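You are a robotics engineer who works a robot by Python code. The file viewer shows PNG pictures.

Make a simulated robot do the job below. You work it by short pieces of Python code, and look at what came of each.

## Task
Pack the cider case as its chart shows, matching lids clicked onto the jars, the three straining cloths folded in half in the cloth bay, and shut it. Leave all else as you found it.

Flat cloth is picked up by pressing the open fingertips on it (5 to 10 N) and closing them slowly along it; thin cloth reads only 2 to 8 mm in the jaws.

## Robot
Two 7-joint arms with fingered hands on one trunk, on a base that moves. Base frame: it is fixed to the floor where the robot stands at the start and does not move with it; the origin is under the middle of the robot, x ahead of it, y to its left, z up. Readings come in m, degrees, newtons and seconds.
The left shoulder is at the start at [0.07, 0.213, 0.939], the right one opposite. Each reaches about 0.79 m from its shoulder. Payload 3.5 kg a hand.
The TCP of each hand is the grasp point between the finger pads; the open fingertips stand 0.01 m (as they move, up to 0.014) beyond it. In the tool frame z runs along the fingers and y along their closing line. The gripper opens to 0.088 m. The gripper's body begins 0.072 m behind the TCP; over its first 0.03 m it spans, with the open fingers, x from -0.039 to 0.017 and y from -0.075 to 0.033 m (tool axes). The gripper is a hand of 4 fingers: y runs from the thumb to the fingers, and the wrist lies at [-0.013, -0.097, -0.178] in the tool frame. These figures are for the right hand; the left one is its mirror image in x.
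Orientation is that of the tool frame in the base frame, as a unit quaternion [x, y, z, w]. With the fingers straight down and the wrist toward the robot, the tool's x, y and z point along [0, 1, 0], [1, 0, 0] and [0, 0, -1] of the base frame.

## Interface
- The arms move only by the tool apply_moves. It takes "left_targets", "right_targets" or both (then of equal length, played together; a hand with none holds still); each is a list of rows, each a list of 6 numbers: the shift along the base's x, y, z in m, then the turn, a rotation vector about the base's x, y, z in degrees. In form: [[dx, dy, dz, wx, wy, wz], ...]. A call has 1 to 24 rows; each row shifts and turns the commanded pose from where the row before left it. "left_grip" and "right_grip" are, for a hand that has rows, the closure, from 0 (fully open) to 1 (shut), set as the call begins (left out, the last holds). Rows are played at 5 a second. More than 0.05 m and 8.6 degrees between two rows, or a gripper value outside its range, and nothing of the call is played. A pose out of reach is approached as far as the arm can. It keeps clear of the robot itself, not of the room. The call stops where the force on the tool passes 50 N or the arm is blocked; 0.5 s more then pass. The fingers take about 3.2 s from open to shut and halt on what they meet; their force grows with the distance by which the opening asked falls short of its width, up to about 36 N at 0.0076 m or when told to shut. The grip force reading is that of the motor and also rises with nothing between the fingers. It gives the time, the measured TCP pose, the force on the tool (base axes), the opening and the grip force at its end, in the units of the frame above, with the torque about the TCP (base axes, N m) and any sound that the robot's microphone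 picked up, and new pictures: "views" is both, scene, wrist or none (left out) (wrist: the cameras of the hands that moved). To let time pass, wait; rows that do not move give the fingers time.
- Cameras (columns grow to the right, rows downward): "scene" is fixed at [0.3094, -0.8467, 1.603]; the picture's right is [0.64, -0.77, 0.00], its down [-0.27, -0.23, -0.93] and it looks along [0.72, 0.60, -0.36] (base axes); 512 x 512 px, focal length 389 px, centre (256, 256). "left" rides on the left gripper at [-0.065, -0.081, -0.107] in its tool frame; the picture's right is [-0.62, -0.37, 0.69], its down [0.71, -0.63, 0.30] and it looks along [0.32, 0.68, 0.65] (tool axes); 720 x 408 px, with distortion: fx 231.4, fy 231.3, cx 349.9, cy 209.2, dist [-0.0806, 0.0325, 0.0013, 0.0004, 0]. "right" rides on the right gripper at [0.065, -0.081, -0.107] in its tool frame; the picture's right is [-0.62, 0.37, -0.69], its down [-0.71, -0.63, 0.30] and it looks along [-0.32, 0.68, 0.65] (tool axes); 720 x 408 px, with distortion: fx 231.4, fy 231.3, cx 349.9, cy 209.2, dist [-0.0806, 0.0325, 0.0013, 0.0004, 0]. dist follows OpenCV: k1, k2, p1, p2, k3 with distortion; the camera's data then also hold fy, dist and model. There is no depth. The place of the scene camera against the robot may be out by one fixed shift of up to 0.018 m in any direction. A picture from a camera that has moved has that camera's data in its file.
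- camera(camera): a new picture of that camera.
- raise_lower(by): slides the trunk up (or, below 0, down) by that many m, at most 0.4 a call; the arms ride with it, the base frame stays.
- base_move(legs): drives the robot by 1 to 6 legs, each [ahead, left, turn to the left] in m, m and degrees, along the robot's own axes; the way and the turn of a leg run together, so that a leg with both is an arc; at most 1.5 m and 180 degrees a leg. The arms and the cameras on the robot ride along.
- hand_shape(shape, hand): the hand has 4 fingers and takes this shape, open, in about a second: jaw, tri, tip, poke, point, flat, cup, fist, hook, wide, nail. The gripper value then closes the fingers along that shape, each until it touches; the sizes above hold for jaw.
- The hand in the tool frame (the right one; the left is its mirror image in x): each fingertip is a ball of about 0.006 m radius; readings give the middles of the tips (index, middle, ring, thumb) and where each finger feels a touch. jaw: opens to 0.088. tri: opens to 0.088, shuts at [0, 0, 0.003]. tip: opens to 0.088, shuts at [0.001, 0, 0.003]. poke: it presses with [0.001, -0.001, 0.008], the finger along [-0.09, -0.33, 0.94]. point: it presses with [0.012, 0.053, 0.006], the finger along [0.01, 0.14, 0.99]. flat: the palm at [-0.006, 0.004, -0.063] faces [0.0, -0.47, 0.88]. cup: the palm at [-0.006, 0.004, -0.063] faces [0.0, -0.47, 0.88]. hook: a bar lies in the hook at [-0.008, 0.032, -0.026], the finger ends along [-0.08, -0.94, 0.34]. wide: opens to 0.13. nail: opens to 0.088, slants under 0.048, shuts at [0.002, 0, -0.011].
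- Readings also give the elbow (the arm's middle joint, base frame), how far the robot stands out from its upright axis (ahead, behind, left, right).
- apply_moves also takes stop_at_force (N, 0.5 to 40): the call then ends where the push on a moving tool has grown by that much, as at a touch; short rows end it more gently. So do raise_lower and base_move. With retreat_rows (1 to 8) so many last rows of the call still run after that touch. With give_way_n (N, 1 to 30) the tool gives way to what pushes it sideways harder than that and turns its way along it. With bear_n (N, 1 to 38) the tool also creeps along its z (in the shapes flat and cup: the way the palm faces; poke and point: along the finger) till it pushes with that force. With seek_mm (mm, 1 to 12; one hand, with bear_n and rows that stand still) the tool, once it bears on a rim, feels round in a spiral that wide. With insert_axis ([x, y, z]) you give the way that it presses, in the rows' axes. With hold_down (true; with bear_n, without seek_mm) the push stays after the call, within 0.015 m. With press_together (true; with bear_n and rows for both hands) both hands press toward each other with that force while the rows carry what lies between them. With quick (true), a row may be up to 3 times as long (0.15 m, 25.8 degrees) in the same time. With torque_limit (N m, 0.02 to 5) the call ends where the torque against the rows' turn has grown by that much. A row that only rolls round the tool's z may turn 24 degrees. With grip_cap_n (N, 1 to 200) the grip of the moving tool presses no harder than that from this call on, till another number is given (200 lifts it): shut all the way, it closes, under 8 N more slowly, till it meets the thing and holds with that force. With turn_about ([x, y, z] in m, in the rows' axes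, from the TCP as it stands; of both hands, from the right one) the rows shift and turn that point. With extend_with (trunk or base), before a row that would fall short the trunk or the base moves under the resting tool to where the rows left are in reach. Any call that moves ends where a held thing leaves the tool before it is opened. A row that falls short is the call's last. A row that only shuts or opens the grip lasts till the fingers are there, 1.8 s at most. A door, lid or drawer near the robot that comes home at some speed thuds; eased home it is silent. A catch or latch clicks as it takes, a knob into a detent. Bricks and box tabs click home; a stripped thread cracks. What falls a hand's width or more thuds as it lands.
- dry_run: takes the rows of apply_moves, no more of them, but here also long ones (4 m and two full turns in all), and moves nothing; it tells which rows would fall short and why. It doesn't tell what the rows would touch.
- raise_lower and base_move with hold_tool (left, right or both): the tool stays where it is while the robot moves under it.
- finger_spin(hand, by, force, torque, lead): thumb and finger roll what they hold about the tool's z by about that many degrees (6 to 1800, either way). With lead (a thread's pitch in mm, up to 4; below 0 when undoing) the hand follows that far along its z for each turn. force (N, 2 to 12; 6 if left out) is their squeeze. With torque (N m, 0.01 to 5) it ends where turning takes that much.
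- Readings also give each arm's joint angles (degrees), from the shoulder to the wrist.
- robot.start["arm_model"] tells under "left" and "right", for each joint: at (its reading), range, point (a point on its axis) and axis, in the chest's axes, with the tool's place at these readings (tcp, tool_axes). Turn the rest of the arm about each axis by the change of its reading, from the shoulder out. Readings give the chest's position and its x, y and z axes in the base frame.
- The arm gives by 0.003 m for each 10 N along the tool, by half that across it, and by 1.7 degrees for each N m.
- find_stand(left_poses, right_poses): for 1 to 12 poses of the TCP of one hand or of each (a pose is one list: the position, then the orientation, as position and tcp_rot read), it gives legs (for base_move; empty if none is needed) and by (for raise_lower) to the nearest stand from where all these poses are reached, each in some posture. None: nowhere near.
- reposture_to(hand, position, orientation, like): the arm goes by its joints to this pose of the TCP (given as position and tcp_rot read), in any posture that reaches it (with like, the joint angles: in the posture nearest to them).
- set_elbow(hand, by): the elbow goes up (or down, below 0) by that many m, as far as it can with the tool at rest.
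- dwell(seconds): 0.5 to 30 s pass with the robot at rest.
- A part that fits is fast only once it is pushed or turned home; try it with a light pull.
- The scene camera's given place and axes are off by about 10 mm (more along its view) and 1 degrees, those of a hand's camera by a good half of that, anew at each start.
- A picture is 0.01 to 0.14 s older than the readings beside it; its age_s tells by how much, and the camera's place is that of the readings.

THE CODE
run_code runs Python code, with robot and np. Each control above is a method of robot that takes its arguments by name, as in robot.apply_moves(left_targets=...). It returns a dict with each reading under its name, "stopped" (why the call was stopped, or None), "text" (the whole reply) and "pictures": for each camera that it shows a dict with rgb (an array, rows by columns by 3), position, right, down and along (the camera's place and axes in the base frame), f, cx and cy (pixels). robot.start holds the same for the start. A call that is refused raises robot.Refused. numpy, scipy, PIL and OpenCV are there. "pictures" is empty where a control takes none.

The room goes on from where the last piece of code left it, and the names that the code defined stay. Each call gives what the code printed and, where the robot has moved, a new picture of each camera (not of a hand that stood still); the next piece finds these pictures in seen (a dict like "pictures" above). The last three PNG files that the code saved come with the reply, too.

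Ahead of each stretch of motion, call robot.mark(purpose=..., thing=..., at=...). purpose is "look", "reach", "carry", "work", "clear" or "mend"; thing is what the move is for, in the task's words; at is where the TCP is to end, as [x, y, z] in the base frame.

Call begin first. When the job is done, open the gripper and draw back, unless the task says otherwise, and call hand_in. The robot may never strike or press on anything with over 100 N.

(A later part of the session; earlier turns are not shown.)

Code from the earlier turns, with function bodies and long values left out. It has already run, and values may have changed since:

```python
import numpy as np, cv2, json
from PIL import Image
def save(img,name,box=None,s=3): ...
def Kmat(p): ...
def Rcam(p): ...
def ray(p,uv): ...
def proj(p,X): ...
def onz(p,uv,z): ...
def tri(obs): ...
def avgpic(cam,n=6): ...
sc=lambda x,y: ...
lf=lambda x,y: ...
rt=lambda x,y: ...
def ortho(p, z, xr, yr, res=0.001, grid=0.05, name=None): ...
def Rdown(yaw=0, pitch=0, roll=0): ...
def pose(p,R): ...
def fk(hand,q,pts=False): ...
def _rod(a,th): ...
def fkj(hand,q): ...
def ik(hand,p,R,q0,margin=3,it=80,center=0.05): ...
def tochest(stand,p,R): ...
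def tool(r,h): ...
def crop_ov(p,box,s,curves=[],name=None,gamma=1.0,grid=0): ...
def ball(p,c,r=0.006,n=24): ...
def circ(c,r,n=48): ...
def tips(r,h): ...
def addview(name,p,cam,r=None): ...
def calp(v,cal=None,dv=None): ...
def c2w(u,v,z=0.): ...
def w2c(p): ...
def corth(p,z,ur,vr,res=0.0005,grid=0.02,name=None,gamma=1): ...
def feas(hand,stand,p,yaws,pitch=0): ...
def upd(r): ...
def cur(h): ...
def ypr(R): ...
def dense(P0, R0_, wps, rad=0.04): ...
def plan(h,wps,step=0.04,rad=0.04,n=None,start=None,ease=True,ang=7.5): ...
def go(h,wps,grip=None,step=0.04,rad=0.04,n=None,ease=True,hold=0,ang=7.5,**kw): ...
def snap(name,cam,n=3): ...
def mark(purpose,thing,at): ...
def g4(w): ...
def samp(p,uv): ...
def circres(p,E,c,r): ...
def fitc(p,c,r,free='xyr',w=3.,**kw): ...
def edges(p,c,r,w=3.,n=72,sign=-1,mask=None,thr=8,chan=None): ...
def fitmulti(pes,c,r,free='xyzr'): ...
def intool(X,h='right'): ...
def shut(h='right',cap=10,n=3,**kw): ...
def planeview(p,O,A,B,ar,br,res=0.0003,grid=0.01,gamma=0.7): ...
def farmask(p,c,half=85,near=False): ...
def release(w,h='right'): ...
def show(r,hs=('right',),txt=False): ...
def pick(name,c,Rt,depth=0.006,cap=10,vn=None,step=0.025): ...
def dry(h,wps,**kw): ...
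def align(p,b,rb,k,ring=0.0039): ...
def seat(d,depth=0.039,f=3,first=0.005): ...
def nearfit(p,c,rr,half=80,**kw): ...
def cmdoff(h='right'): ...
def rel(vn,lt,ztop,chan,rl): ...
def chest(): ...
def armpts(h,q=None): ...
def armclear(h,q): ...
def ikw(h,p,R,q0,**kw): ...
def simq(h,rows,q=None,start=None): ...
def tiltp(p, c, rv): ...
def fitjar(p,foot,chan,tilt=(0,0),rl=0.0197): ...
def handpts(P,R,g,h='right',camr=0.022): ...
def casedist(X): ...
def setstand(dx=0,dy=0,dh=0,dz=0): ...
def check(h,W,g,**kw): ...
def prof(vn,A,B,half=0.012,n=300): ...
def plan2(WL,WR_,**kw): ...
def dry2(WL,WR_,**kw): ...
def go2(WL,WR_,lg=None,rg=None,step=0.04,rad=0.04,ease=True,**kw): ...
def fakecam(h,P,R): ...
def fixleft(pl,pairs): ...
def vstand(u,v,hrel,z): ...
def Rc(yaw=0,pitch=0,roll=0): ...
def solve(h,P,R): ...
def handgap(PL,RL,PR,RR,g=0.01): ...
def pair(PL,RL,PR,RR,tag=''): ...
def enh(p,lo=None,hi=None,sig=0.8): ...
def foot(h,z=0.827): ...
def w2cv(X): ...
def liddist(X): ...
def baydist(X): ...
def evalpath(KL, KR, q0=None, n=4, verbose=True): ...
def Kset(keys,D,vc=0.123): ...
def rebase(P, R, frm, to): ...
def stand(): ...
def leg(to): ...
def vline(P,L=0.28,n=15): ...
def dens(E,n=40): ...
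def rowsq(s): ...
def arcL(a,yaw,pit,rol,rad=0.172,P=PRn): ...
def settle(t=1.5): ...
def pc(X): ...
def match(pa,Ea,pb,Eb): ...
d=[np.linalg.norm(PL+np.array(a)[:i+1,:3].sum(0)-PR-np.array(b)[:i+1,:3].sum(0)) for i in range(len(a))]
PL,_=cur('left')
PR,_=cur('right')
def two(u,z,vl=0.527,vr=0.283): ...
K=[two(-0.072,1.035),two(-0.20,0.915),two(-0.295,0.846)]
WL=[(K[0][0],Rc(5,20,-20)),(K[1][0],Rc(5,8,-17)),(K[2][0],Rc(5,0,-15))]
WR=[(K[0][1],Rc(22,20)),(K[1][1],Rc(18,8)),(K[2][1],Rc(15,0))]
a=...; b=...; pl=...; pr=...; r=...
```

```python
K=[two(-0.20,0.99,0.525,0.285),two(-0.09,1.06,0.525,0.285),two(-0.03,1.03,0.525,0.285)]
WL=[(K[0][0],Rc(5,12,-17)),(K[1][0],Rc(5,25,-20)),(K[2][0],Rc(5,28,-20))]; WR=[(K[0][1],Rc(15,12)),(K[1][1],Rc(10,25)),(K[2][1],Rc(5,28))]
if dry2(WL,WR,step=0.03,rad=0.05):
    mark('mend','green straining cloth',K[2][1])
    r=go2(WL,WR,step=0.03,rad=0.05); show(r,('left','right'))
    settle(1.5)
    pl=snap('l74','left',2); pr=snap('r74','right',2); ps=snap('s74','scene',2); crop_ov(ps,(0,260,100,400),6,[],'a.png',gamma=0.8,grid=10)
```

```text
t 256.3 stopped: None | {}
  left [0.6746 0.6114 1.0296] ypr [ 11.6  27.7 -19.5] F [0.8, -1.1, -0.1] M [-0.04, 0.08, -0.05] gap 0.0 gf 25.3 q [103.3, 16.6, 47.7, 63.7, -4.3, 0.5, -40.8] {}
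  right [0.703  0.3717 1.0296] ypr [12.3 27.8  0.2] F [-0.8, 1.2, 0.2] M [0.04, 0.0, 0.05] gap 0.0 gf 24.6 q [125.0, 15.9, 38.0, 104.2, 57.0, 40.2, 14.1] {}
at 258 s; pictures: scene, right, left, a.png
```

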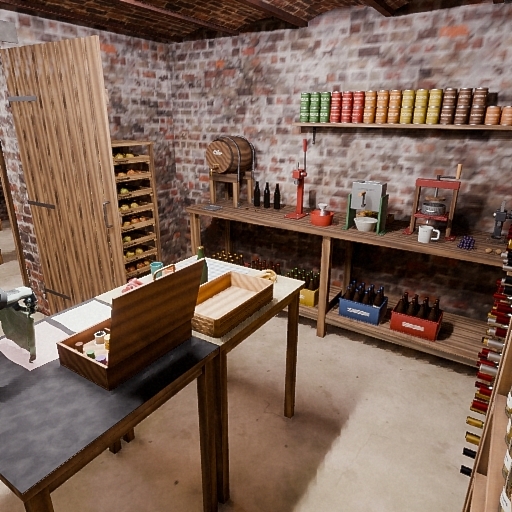

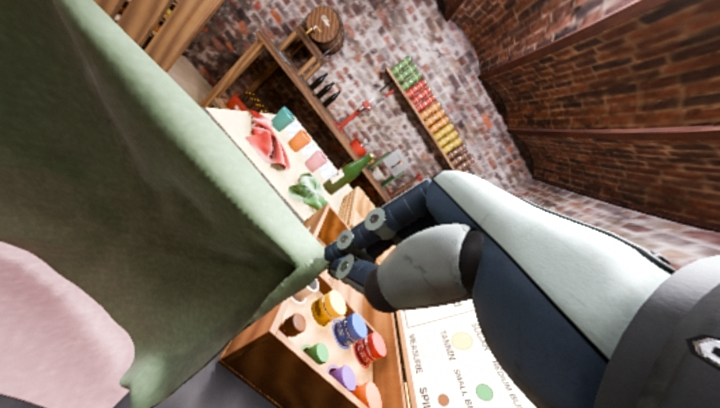

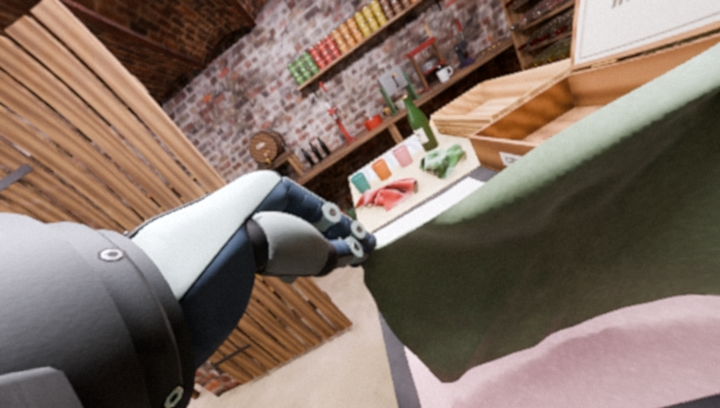

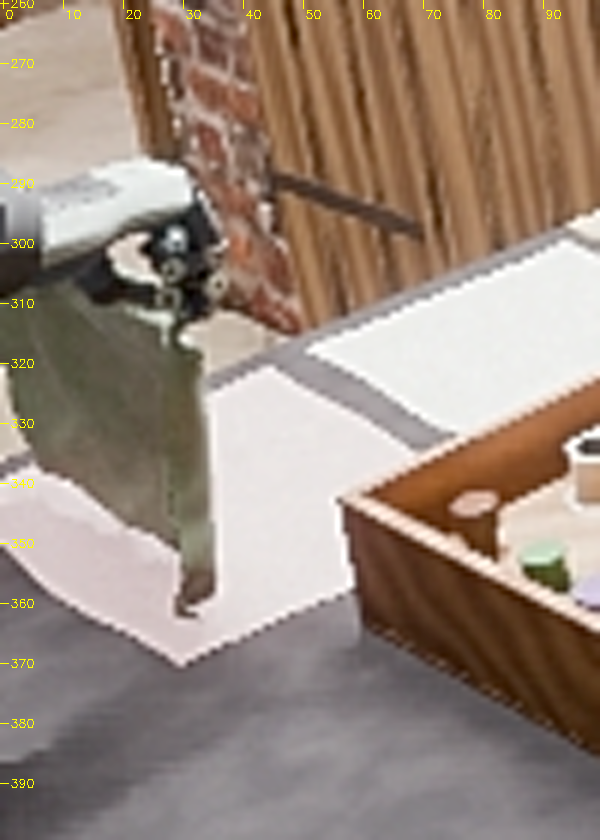

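```python
def gmask(p,thr=4):
    im=cv2.GaussianBlur(p['rgb'].astype(np.float32),(0,0),0.8); return (im[...,1]-im[...,0]>thr)&(im[...,1]-im[...,2]>thr)
EL=[(448,382),(470,368),(500,357),(530,345),(560,331),(600,316),(640,304),(680,296),(719,295)]
ER=[(2,242),(30,252),(60,273),(90,296),(115,320),(132,345),(133,362),(121,384),(135,405)]
match(pr,ER,pl,EL)
for uv in ER[-3:]:
    o,v=ray(pr,uv); print(uv,[pc(onz(pr,uv,z)).tolist() for z in (0.83,0.85,0.87)])
print([pc(onz(pl,(448,382),z)).tolist() for z in (0.83,0.85,0.87)])
crop_ov(pr,(0,200,340,408),3,[],'a.png',gamma=0.6,grid=20)
```

```text
(2, 242) [675. 297.] [-0.076  0.396  0.937] 0.0
(30, 252) [643. 303.] [-0.062  0.396  0.914] 0.0
(60, 273) [653. 301.] [-0.055  0.383  0.899] 0.0
(90, 296) [672. 298.] [-0.048  0.366  0.883] 0.0
(115, 320) [698. 296.] [-0.041  0.345  0.863] 0.0001
(132, 345) [718. 295.] [-0.032  0.321  0.835] 0.0036
(133, 362) [718. 295.] [-0.027  0.309  0.815] 0.0116
(121, 384) [718. 295.] [-0.031  0.304  0.808] 0.0254
(135, 405) [718. 295.] [-0.017  0.278  0.769] 0.0354
(133, 362) [[-0.04, 0.31, 0.83], [-0.048, 0.313, 0.85], [-0.057, 0.315, 0.87]]
(121, 384) [[-0.053, 0.305, 0.83], [-0.06, 0.308, 0.85], [-0.068, 0.31, 0.87]]
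(135, 405) [[-0.058, 0.286, 0.83], [-0.065, 0.29, 0.85], [-0.072, 0.294, 0.87]]
[[-0.013, 0.54, 0.83], [-0.024, 0.537, 0.85], [-0.035, 0.533, 0.87]]
at 258 s; pictures: a.png
```

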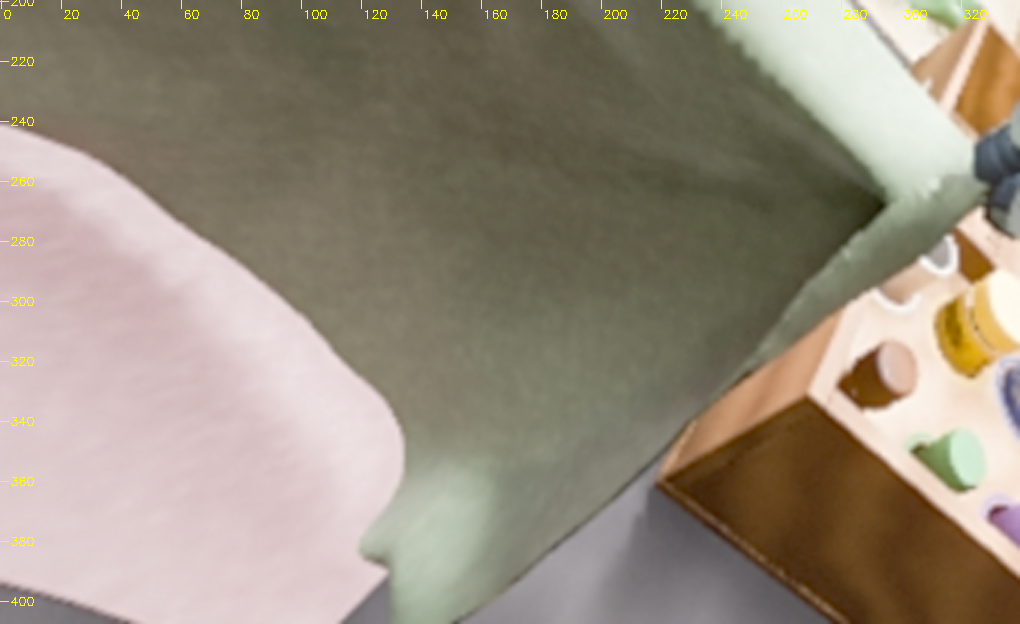

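```python
K=[two(-0.075,1.012,0.526,0.284),two(-0.19,0.90,0.526,0.284),two(-0.245,0.855,0.526,0.284),two(-0.295,0.845,0.526,0.284)]
WL=[(K[0][0],Rc(5,25,-20)),(K[1][0],Rc(5,8,-17)),(K[2][0],Rc(5,0,-15)),(K[3][0],Rc(5,-5,-15))]; WR=[(K[0][1],Rc(5,25)),(K[1][1],Rc(10,8)),(K[2][1],Rc(12,0)),(K[3][1],Rc(15,-5))]
if dry2(WL,WR,step=0.022,rad=0.025):
    mark('mend','green straining cloth',K[3][1])
    r=go2(WL,WR,step=0.022,rad=0.025); show(r,('left','right'))
    settle(0.5)
    pl=snap('l75','left',2); pr=snap('r75','right',2)
    a=corth(pl,0.828,(-0.33,0.0),(0.22,0.62),0.0006,0.02,gamma=1.3); b=corth(pr,0.828,(-0.33,0.0),(0.22,0.62),0.0006,0.02,gamma=1.3)
    Image.fromarray(np.hstack([np.array(a),np.array(b)])).save('a.png')
```

```text
t 261.6 stopped: None | {}
  left [0.4098 0.5795 0.8447] ypr [ 11.9  -4.7 -15. ] F [2.3, -2.3, -0.6] M [-0.03, 0.16, -0.08] gap 0.0 gf 25.0 q [107.3, 34.8, 32.9, 108.3, 9.0, 14.1, -41.8] {}
  right [0.4397 0.3399 0.8456] ypr [21.7 -4.9 -0.1] F [-0.2, 2.4, 0.7] M [0.05, 0.03, -0.01] gap 0.0 gf 25.6 q [105.3, 2.5, 46.1, 126.6, 67.1, 36.3, 42.2] {}
at 262 s; pictures: scene, right, left, a.png
```

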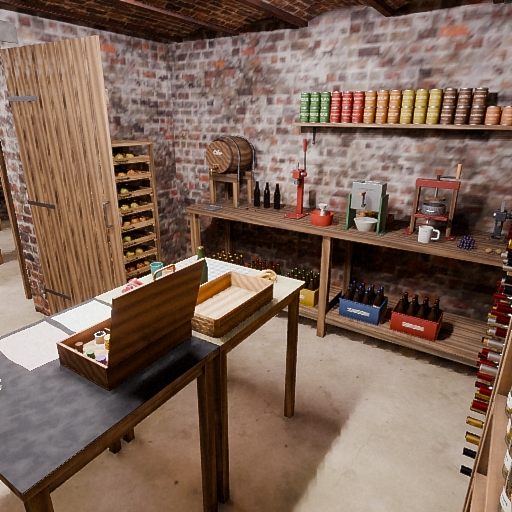

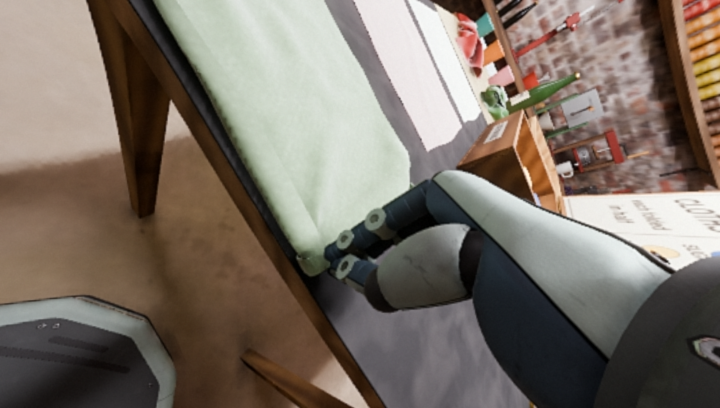

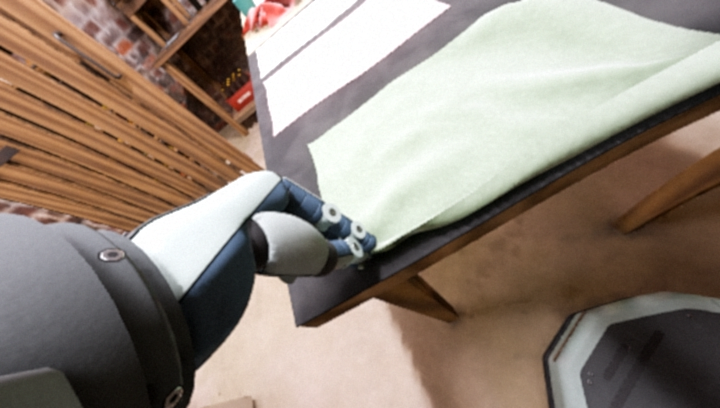

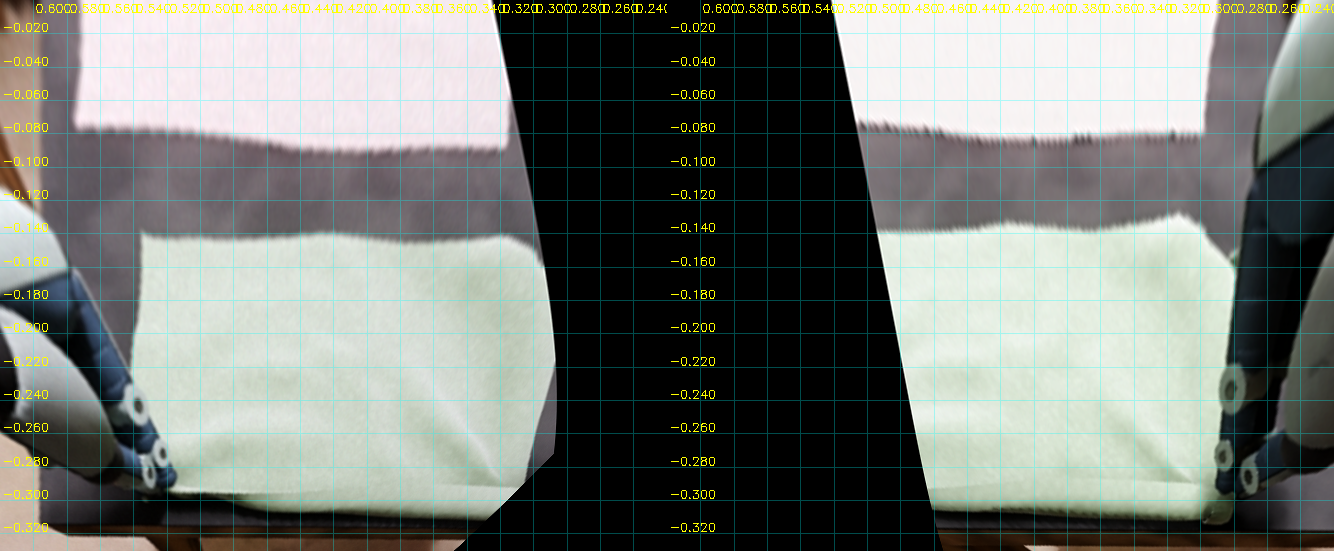

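```python
gg=g4(0.03)
mark('clear','green straining cloth',c2w(-0.22,0.32,0.93))
r=upd(robot.apply_moves(left_targets=[[0.]*6],right_targets=[[0.]*6],left_grip=gg,right_grip=gg))
WL=[(c2w(-0.305,0.525,0.885),Rc(10,-3,-12)),(c2w(-0.29,0.48,0.93),Rc(28,0,-5))]; WR=[(c2w(-0.295,0.28,0.885),Rc(20,-3)),(c2w(-0.20,0.32,0.93),Rc(55,0))]
if dry2(WL,WR,step=0.035,rad=0.03):
    r=go2(WL,WR,step=0.035,rad=0.03); show(r,('left','right'))
    pl=snap('l76','left',2); pr=snap('r76','right',2)
    a=corth(pl,0.828,(-0.35,-0.04),(0.22,0.62),0.0006,0.02,gamma=1.3); b=corth(pr,0.828,(-0.35,-0.04),(0.22,0.62),0.0006,0.02,gamma=1.3)
    Image.fromarray(np.hstack([np.array(a),np.array(b)])).save('a.png')
```

```text
t 265.4 stopped: None | {}
  left [0.422  0.5332 0.9306] ypr [35.   0.1 -4.9] F [1.0, -0.1, -0.4] M [0.03, 0.09, 0.01] gap 0.0309 gf 0.0 q [121.9, 12.9, 44.0, 122.6, 48.1, 28.6, 16.3] {}
  right [0.53   0.3865 0.9297] ypr [61.8 -0.   0.1] F [-0.2, -0.3, 0.0] M [0.02, -0.01, 0.0] gap 0.0288 gf 0.1 q [115.9, 33.6, 47.5, 118.2, 31.0, 20.7, -44.9] {}
at 265 s; pictures: scene, right, left, a.png
```

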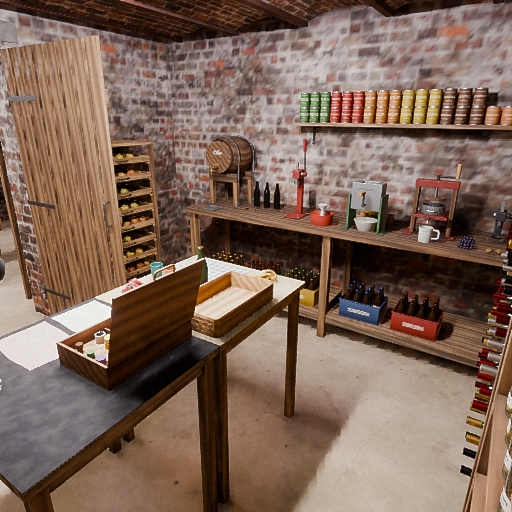

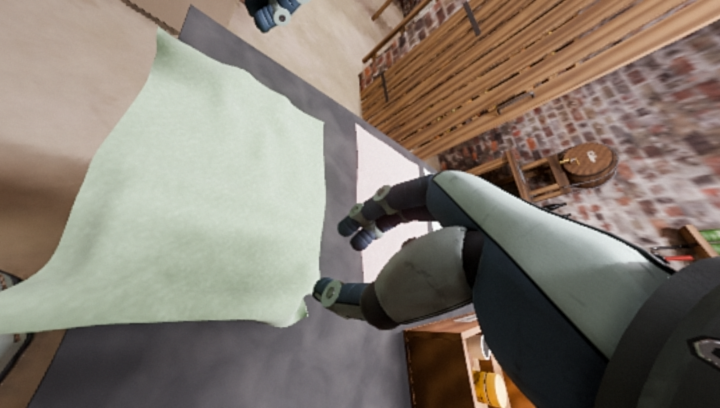

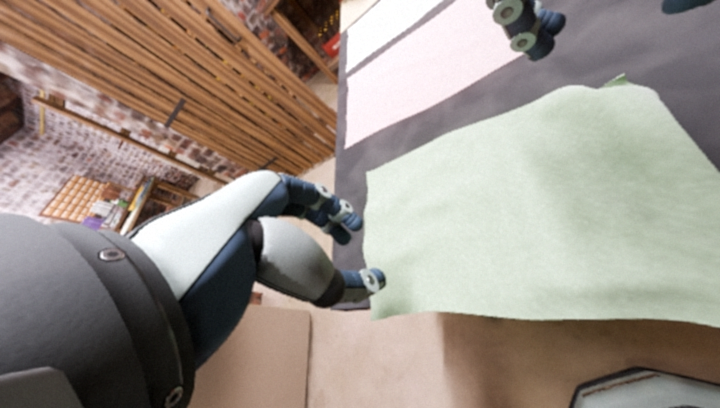

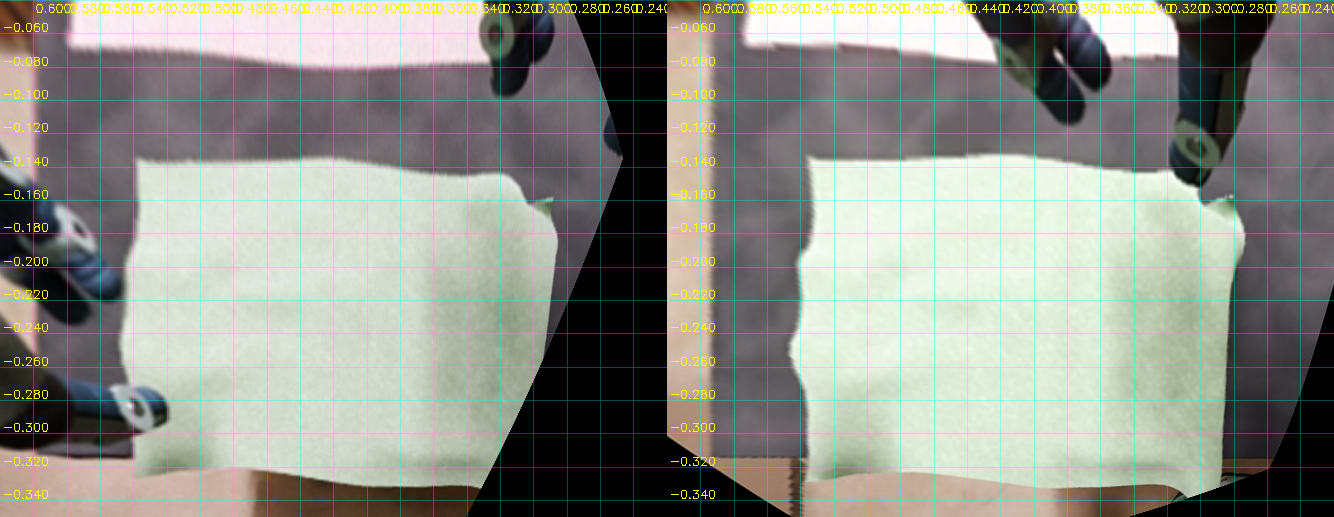

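```python
a=corth(calp('l53'),0.828,(-0.35,-0.04),(0.22,0.62),0.0006,0.02,gamma=1.3); b=corth(calp('r53'),0.828,(-0.35,-0.04),(0.22,0.62),0.0006,0.02,gamma=1.3)
Image.fromarray(np.hstack([np.array(a),np.array(b)])).save('a.png')
pr=snap('r76','right',5); pl=snap('l76','left',5)
crop_ov(pr,(0,250,340,360),4,[],'b.png',gamma=1.0,grid=20)
crop_ov(pl,(520,50,720,200),6,[],'c.png',gamma=1.3,grid=20)
```

```text
at 265 s; pictures: a.png, b.png, c.png
```

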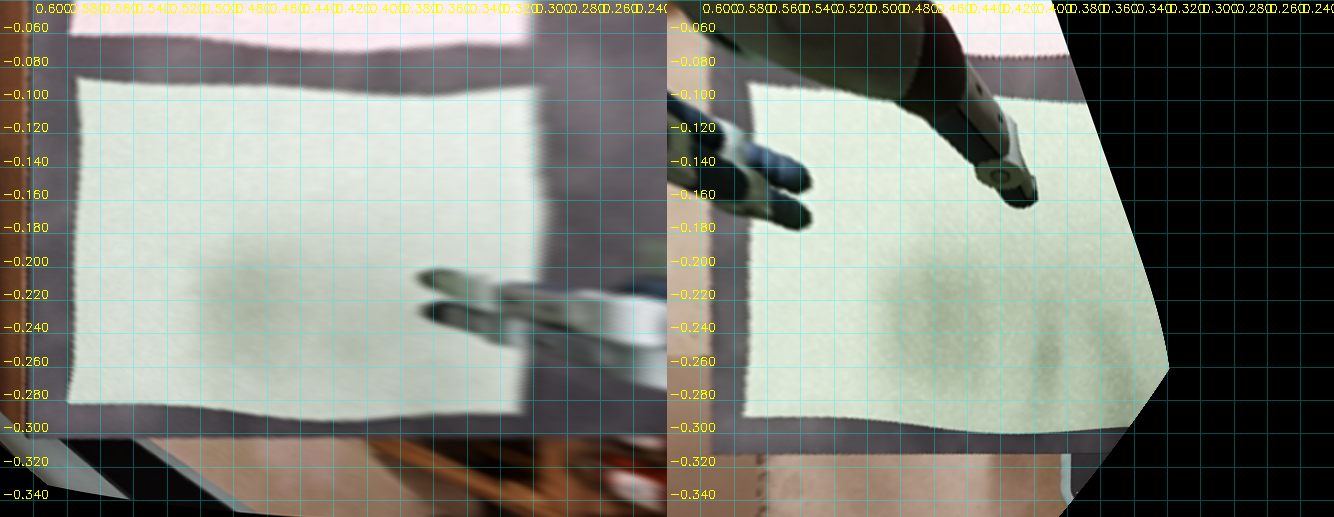

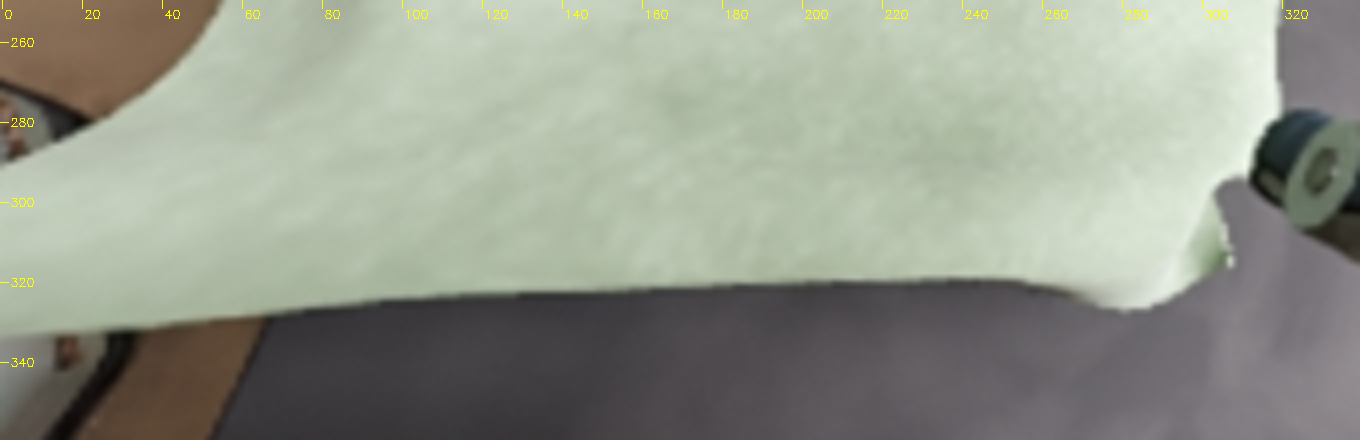

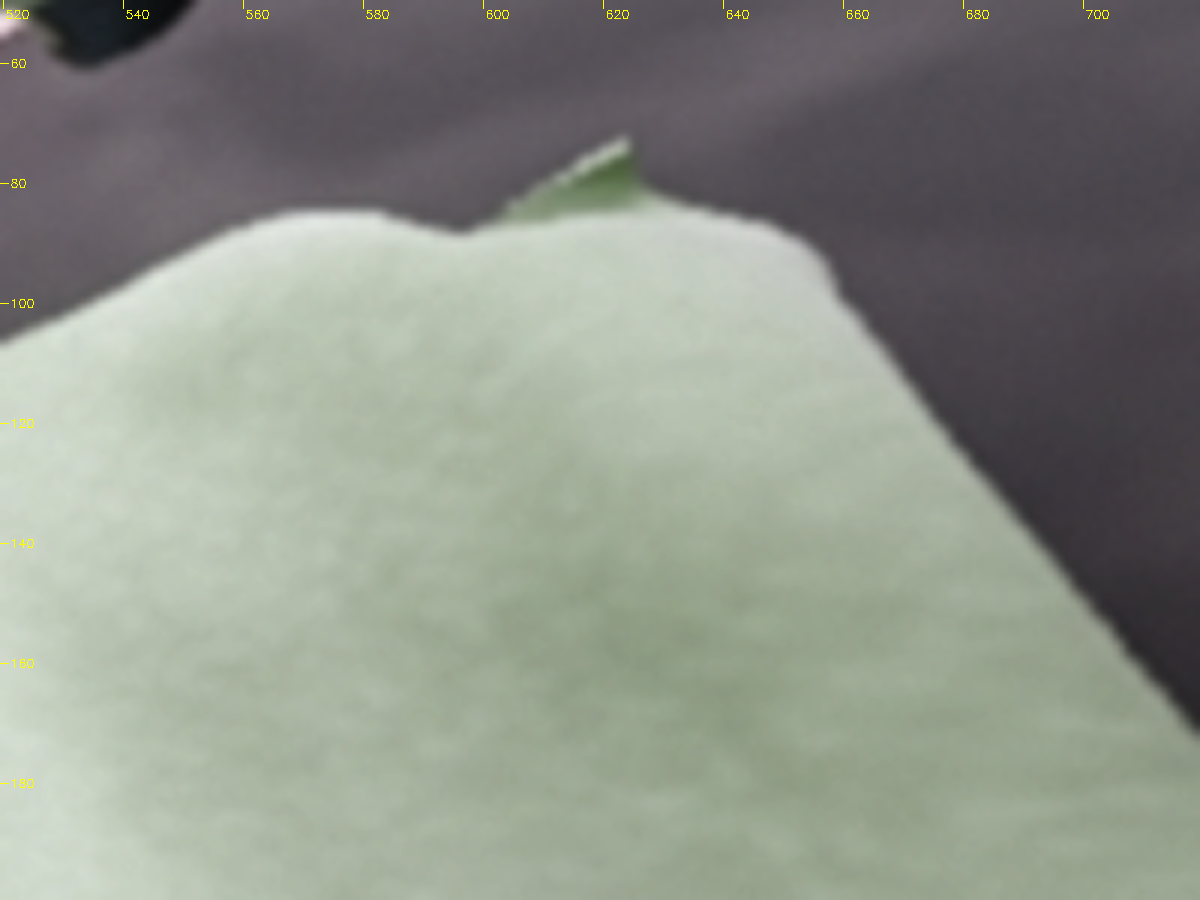

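```python
GL=c2w(-0.296,0.401,0.835); GR=c2w(-0.155,0.399,0.835); RL=Rc(48); RR=Rc(88)
WL=[(GL+[0,0,0.035],RL)]; WR=[(GR+[0,0,0.035],RR)]
print(np.round(evalpath([cur('left')]+WL+[(GL,RL)],[cur('right')]+WR+[(GR,RR)]),3),handgap(GL,RL,GR,RR,0.03))
if dry2(WL+[(GL,RL)],WR+[(GR,RR)],step=0.03):
    mark('reach','green straining cloth',GR)
    r=go2(WL,WR,step=0.03); show(r,('left','right'))
    pl=snap('l77','left',2); pr=snap('r77','right',2)
    a=corth(pl,0.827,(-0.35,-0.04),(0.22,0.62),0.0006,0.02,gamma=1.3); b=corth(pr,0.827,(-0.35,-0.04),(0.22,0.62),0.0006,0.02,gamma=1.3)
    Image.fromarray(np.hstack([np.array(a),np.array(b)])).save('a.png')
```

```text
0 [122, 13, 44, 122, 48, 28, 16] [116, 33, 47, 118, 31, 20, -45] [0.0, 21.967, 0.61, 0.511, 0.346, 0.0, 26.388, 0.295, 0.324, 0.182, 0.061]
1 [110, -16, 49, 107, 71, 17, 54] [100, 20, 46, 81, 13, -13, -81] [0.0, 7.409, 0.512, 0.407, 0.295, 0.0, 42.739, 0.295, 0.312, 0.154, 0.038]
2 [104, -18, 45, 102, 69, 20, 54] [95, 18, 45, 77, 11, -12, -83] [0.0, 5.372, 0.505, 0.402, 0.288, 0.0, 41.25, 0.294, 0.303, 0.138, 0.038]
[ 0.     5.372  0.505  0.402  0.288  0.    26.388  0.284  0.303  0.138  0.022] 0.038119556682182004
t 267.8 stopped: None | {}
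  left [0.4248 0.4574 0.8694] ypr [54.7 -0.  -0.3] F [0.6, 0.0, -0.2] M [0.02, 0.07, 0.02] gap 0.0309 gf 0.3 q [110.1, -15.7, 48.8, 107.7, 70.1, 16.8, 54.8] {}
  right [0.5659 0.4709 0.8705] ypr [95.2  0.3 -0.1] F [-0.2, -0.3, 0.2] M [0.03, -0.01, -0.01] gap 0.0288 gf 0.1 q [101.3, 19.7, 44.7, 82.0, 11.5, -12.4, -80.4] {}
at 268 s; pictures: scene, right, left, a.png
```

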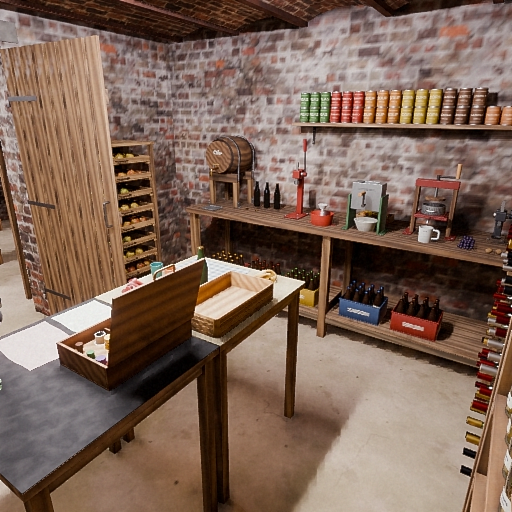

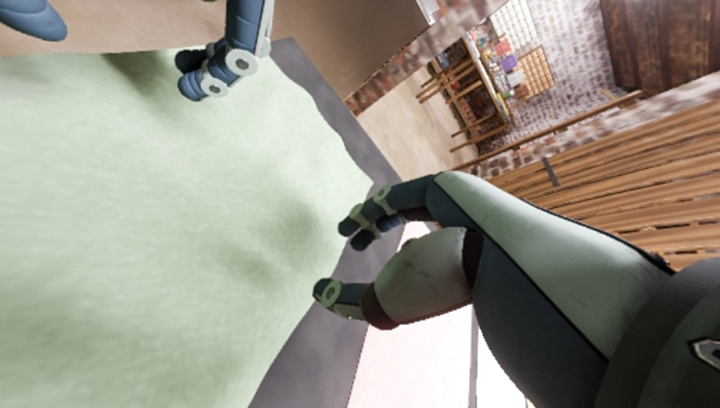

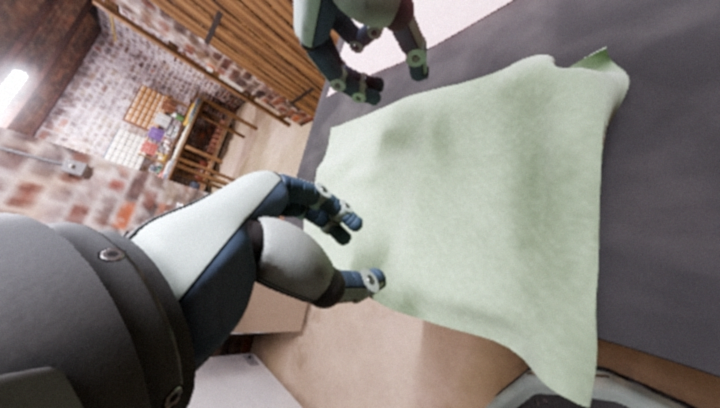

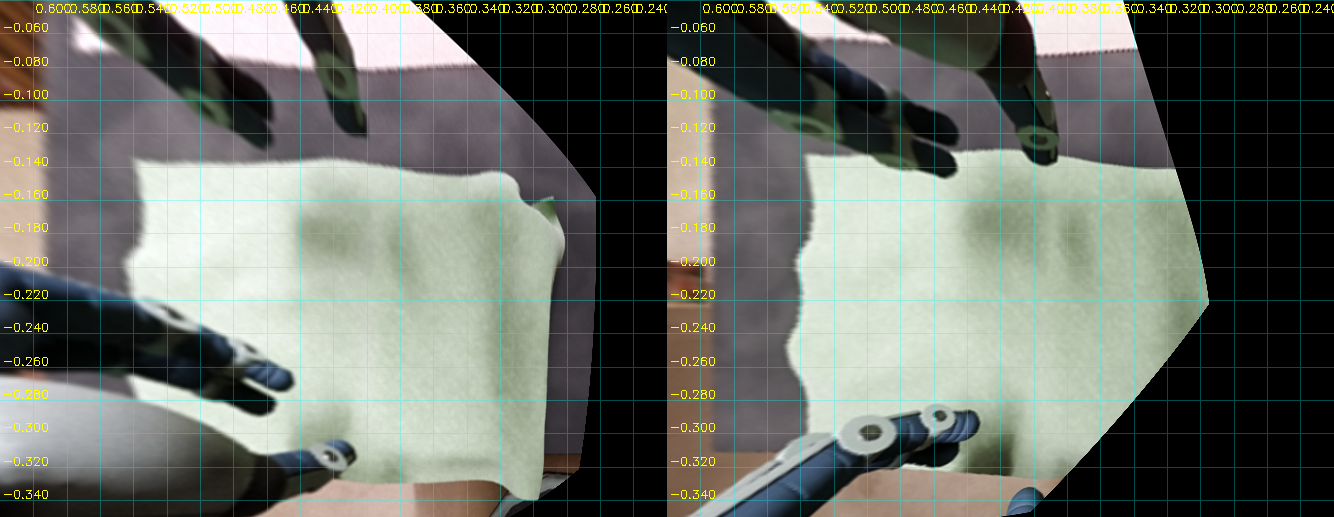

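```python
GL=c2w(-0.295,0.397,0.835); GR=c2w(-0.155,0.397,0.835)
mark('reach','green straining cloth',GR)
r=go2([(GL+[0,0,0.001],RL)],[(GR+[0,0,0.001],RR)],lg=gg,rg=gg,step=0.018)
r=upd(robot.apply_moves(left_targets=[[0.]*6]*4,right_targets=[[0.]*6]*4,left_grip=gg,right_grip=gg,bear_n=6)); show(r,('left','right'))
mark('work','green straining cloth',GR)
r=upd(robot.apply_moves(left_targets=[[0.]*6]*8,right_targets=[[0.]*6]*8,left_grip=1.0,right_grip=1.0,bear_n=6,grip_cap_n=25)); show(r,('left','right'))
pl=snap('l78','left',2); pr=snap('r78','right',2)
a=corth(pl,0.827,(-0.35,-0.04),(0.22,0.62),0.0006,0.02,gamma=1.3); b=corth(pr,0.827,(-0.35,-0.04),(0.22,0.62),0.0006,0.02,gamma=1.3)
Image.fromarray(np.hstack([np.array(a),np.array(b)])).save('a.png')
```

```text
t 270.3 stopped: None | {}
  left [0.4268 0.4516 0.8339] ypr [54.8  0.3 -0.1] F [0.7, 0.2, 6.9] M [0.16, -0.03, 0.07] gap 0.0291 gf 0.0 q [103.6, -18.3, 45.4, 101.9, 69.4, 19.9, 54.3] {'left_mean force': [0.57, 0.17, 4.15]}
  right [0.5648 0.4687 0.8333] ypr [94.7 -0.1  0. ] F [-1.6, -1.5, 6.6] M [0.0, 0.0, 0.0] gap 0.0295 gf 0.0 q [96.1, 17.9, 43.3, 77.6, 9.0, -11.6, -81.4] {'right_mean force': [-0.96, -0.77, 4.12]}
t 272.9 stopped: stopped in row 1 (left hand): the held thing left the tool; the commanded pose is now the measured one | {}
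  left [0.4262 0.4517 0.8332] ypr [54.8  0.1  0. ] F [-0.6, 1.1, 3.8] M [0.06, 0.03, 0.06] gap 0.0 gf 0.2 q [103.6, -18.2, 45.4, 102.1, 69.3, 19.8, 54.2] {}
  right [0.5652 0.4708 0.8339] ypr [94.8  0.2 -0.1] F [-0.5, 0.1, 4.2] M [-0.02, -0.03, 0.0] gap 0.0 gf 24.8 q [96.2, 17.8, 43.3, 77.6, 8.7, -11.4, -81.4] {}
at 273 s; pictures: scene, right, left, a.png
```

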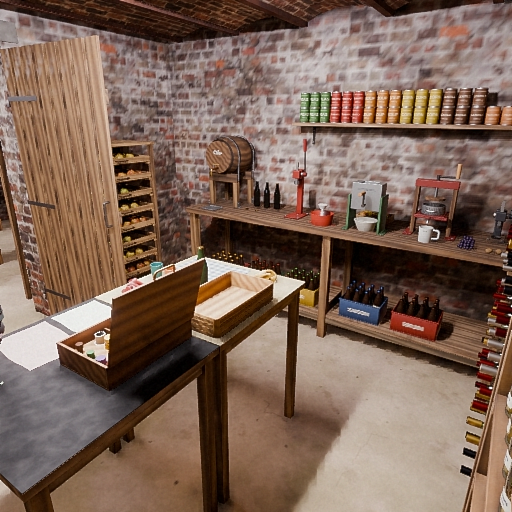

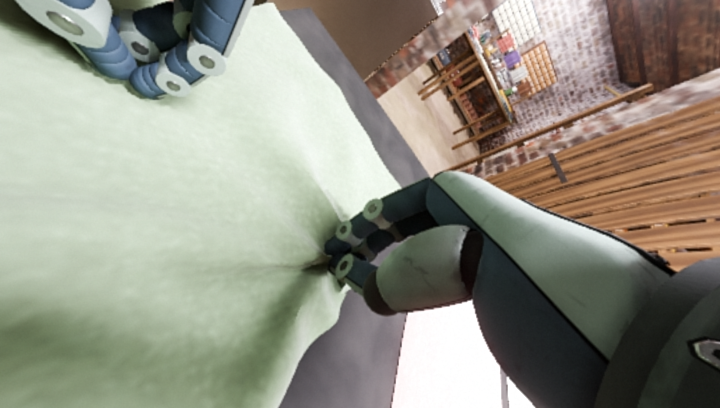

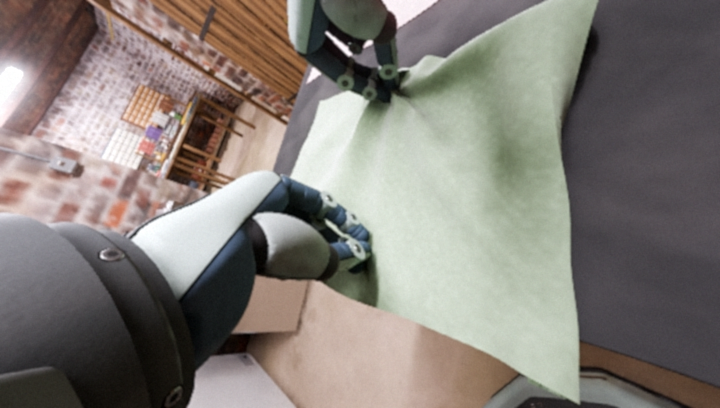

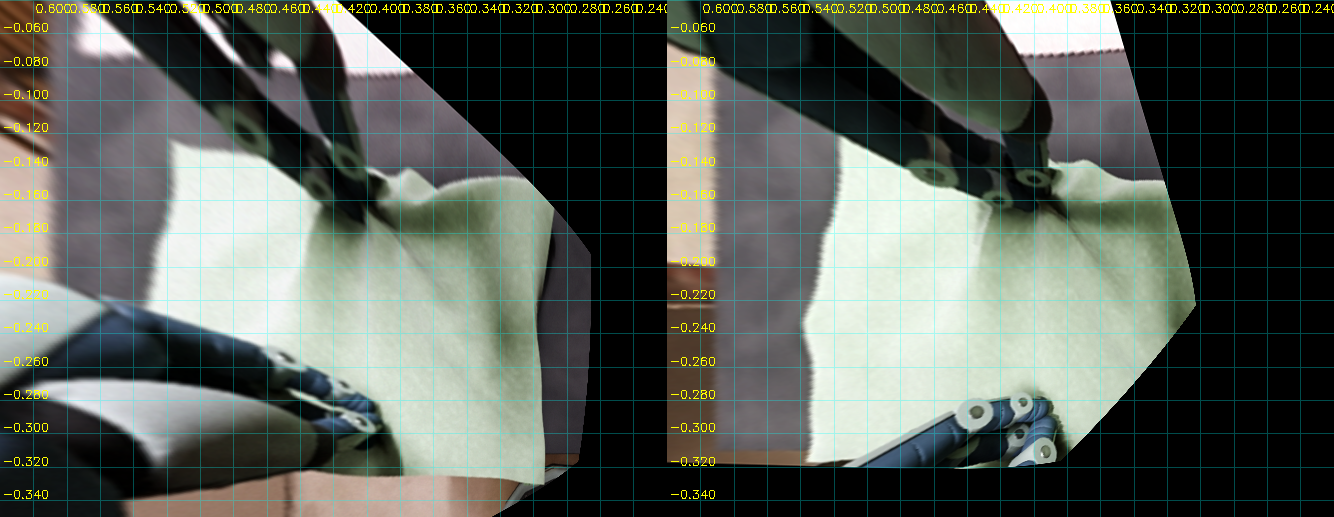

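```python
mark('mend','green straining cloth',c2w(-0.283,0.392,0.865))
gl=g4(0.036)
WL=[(c2w(-0.295,0.397,0.86),Rc(42)),(c2w(-0.285,0.392,0.868),Rc(25))]; WR=[(c2w(-0.155,0.398,0.838),RR),(c2w(-0.113,0.398,0.839),RR)]
a=plan('left',WL,n=6,rad=0.01); b=[[0,0,0.002,0,0,0],[0,0,0.003,0,0,0]]+[list(c2w(0.042*w,0,0)-c2w(0,0,0))+[0,0,0] for w in (0.2,0.3,0.3,0.2)]
r=upd(robot.apply_moves(left_targets=a,right_targets=b,left_grip=gl)); show(r,('left','right'))
pl=snap('l79','left',2); pr=snap('r79','right',2)
a=corth(pl,0.827,(-0.35,-0.04),(0.22,0.62),0.0006,0.02,gamma=1.3); b=corth(pr,0.827,(-0.35,-0.04),(0.22,0.62),0.0006,0.02,gamma=1.3)
Image.fromarray(np.hstack([np.array(a),np.array(b)])).save('a.png'); crop_ov(pl,(260,0,720,408),2.2,foot('left'),'b.png',gamma=1.3,grid=20)
```

```text
t 275.1 stopped: None | {}
  left [0.4376 0.4474 0.8664] ypr [31.9 -0.2 -0.1] F [0.6, 0.1, -0.2] M [0.0, 0.05, 0.0] gap 0.0342 gf 0.0 q [112.1, -10.6, 45.4, 112.2, 55.4, 28.5, 30.2] {}
  right [0.607  0.4756 0.8369] ypr [94.8 -0.   0. ] F [-0.8, -0.4, 0.2] M [0.03, -0.06, -0.03] gap 0.0 gf 24.9 q [94.3, 15.7, 42.5, 65.9, 7.9, -20.4, -82.0] {}
at 275 s; pictures: scene, right, left, a.png, b.png
```

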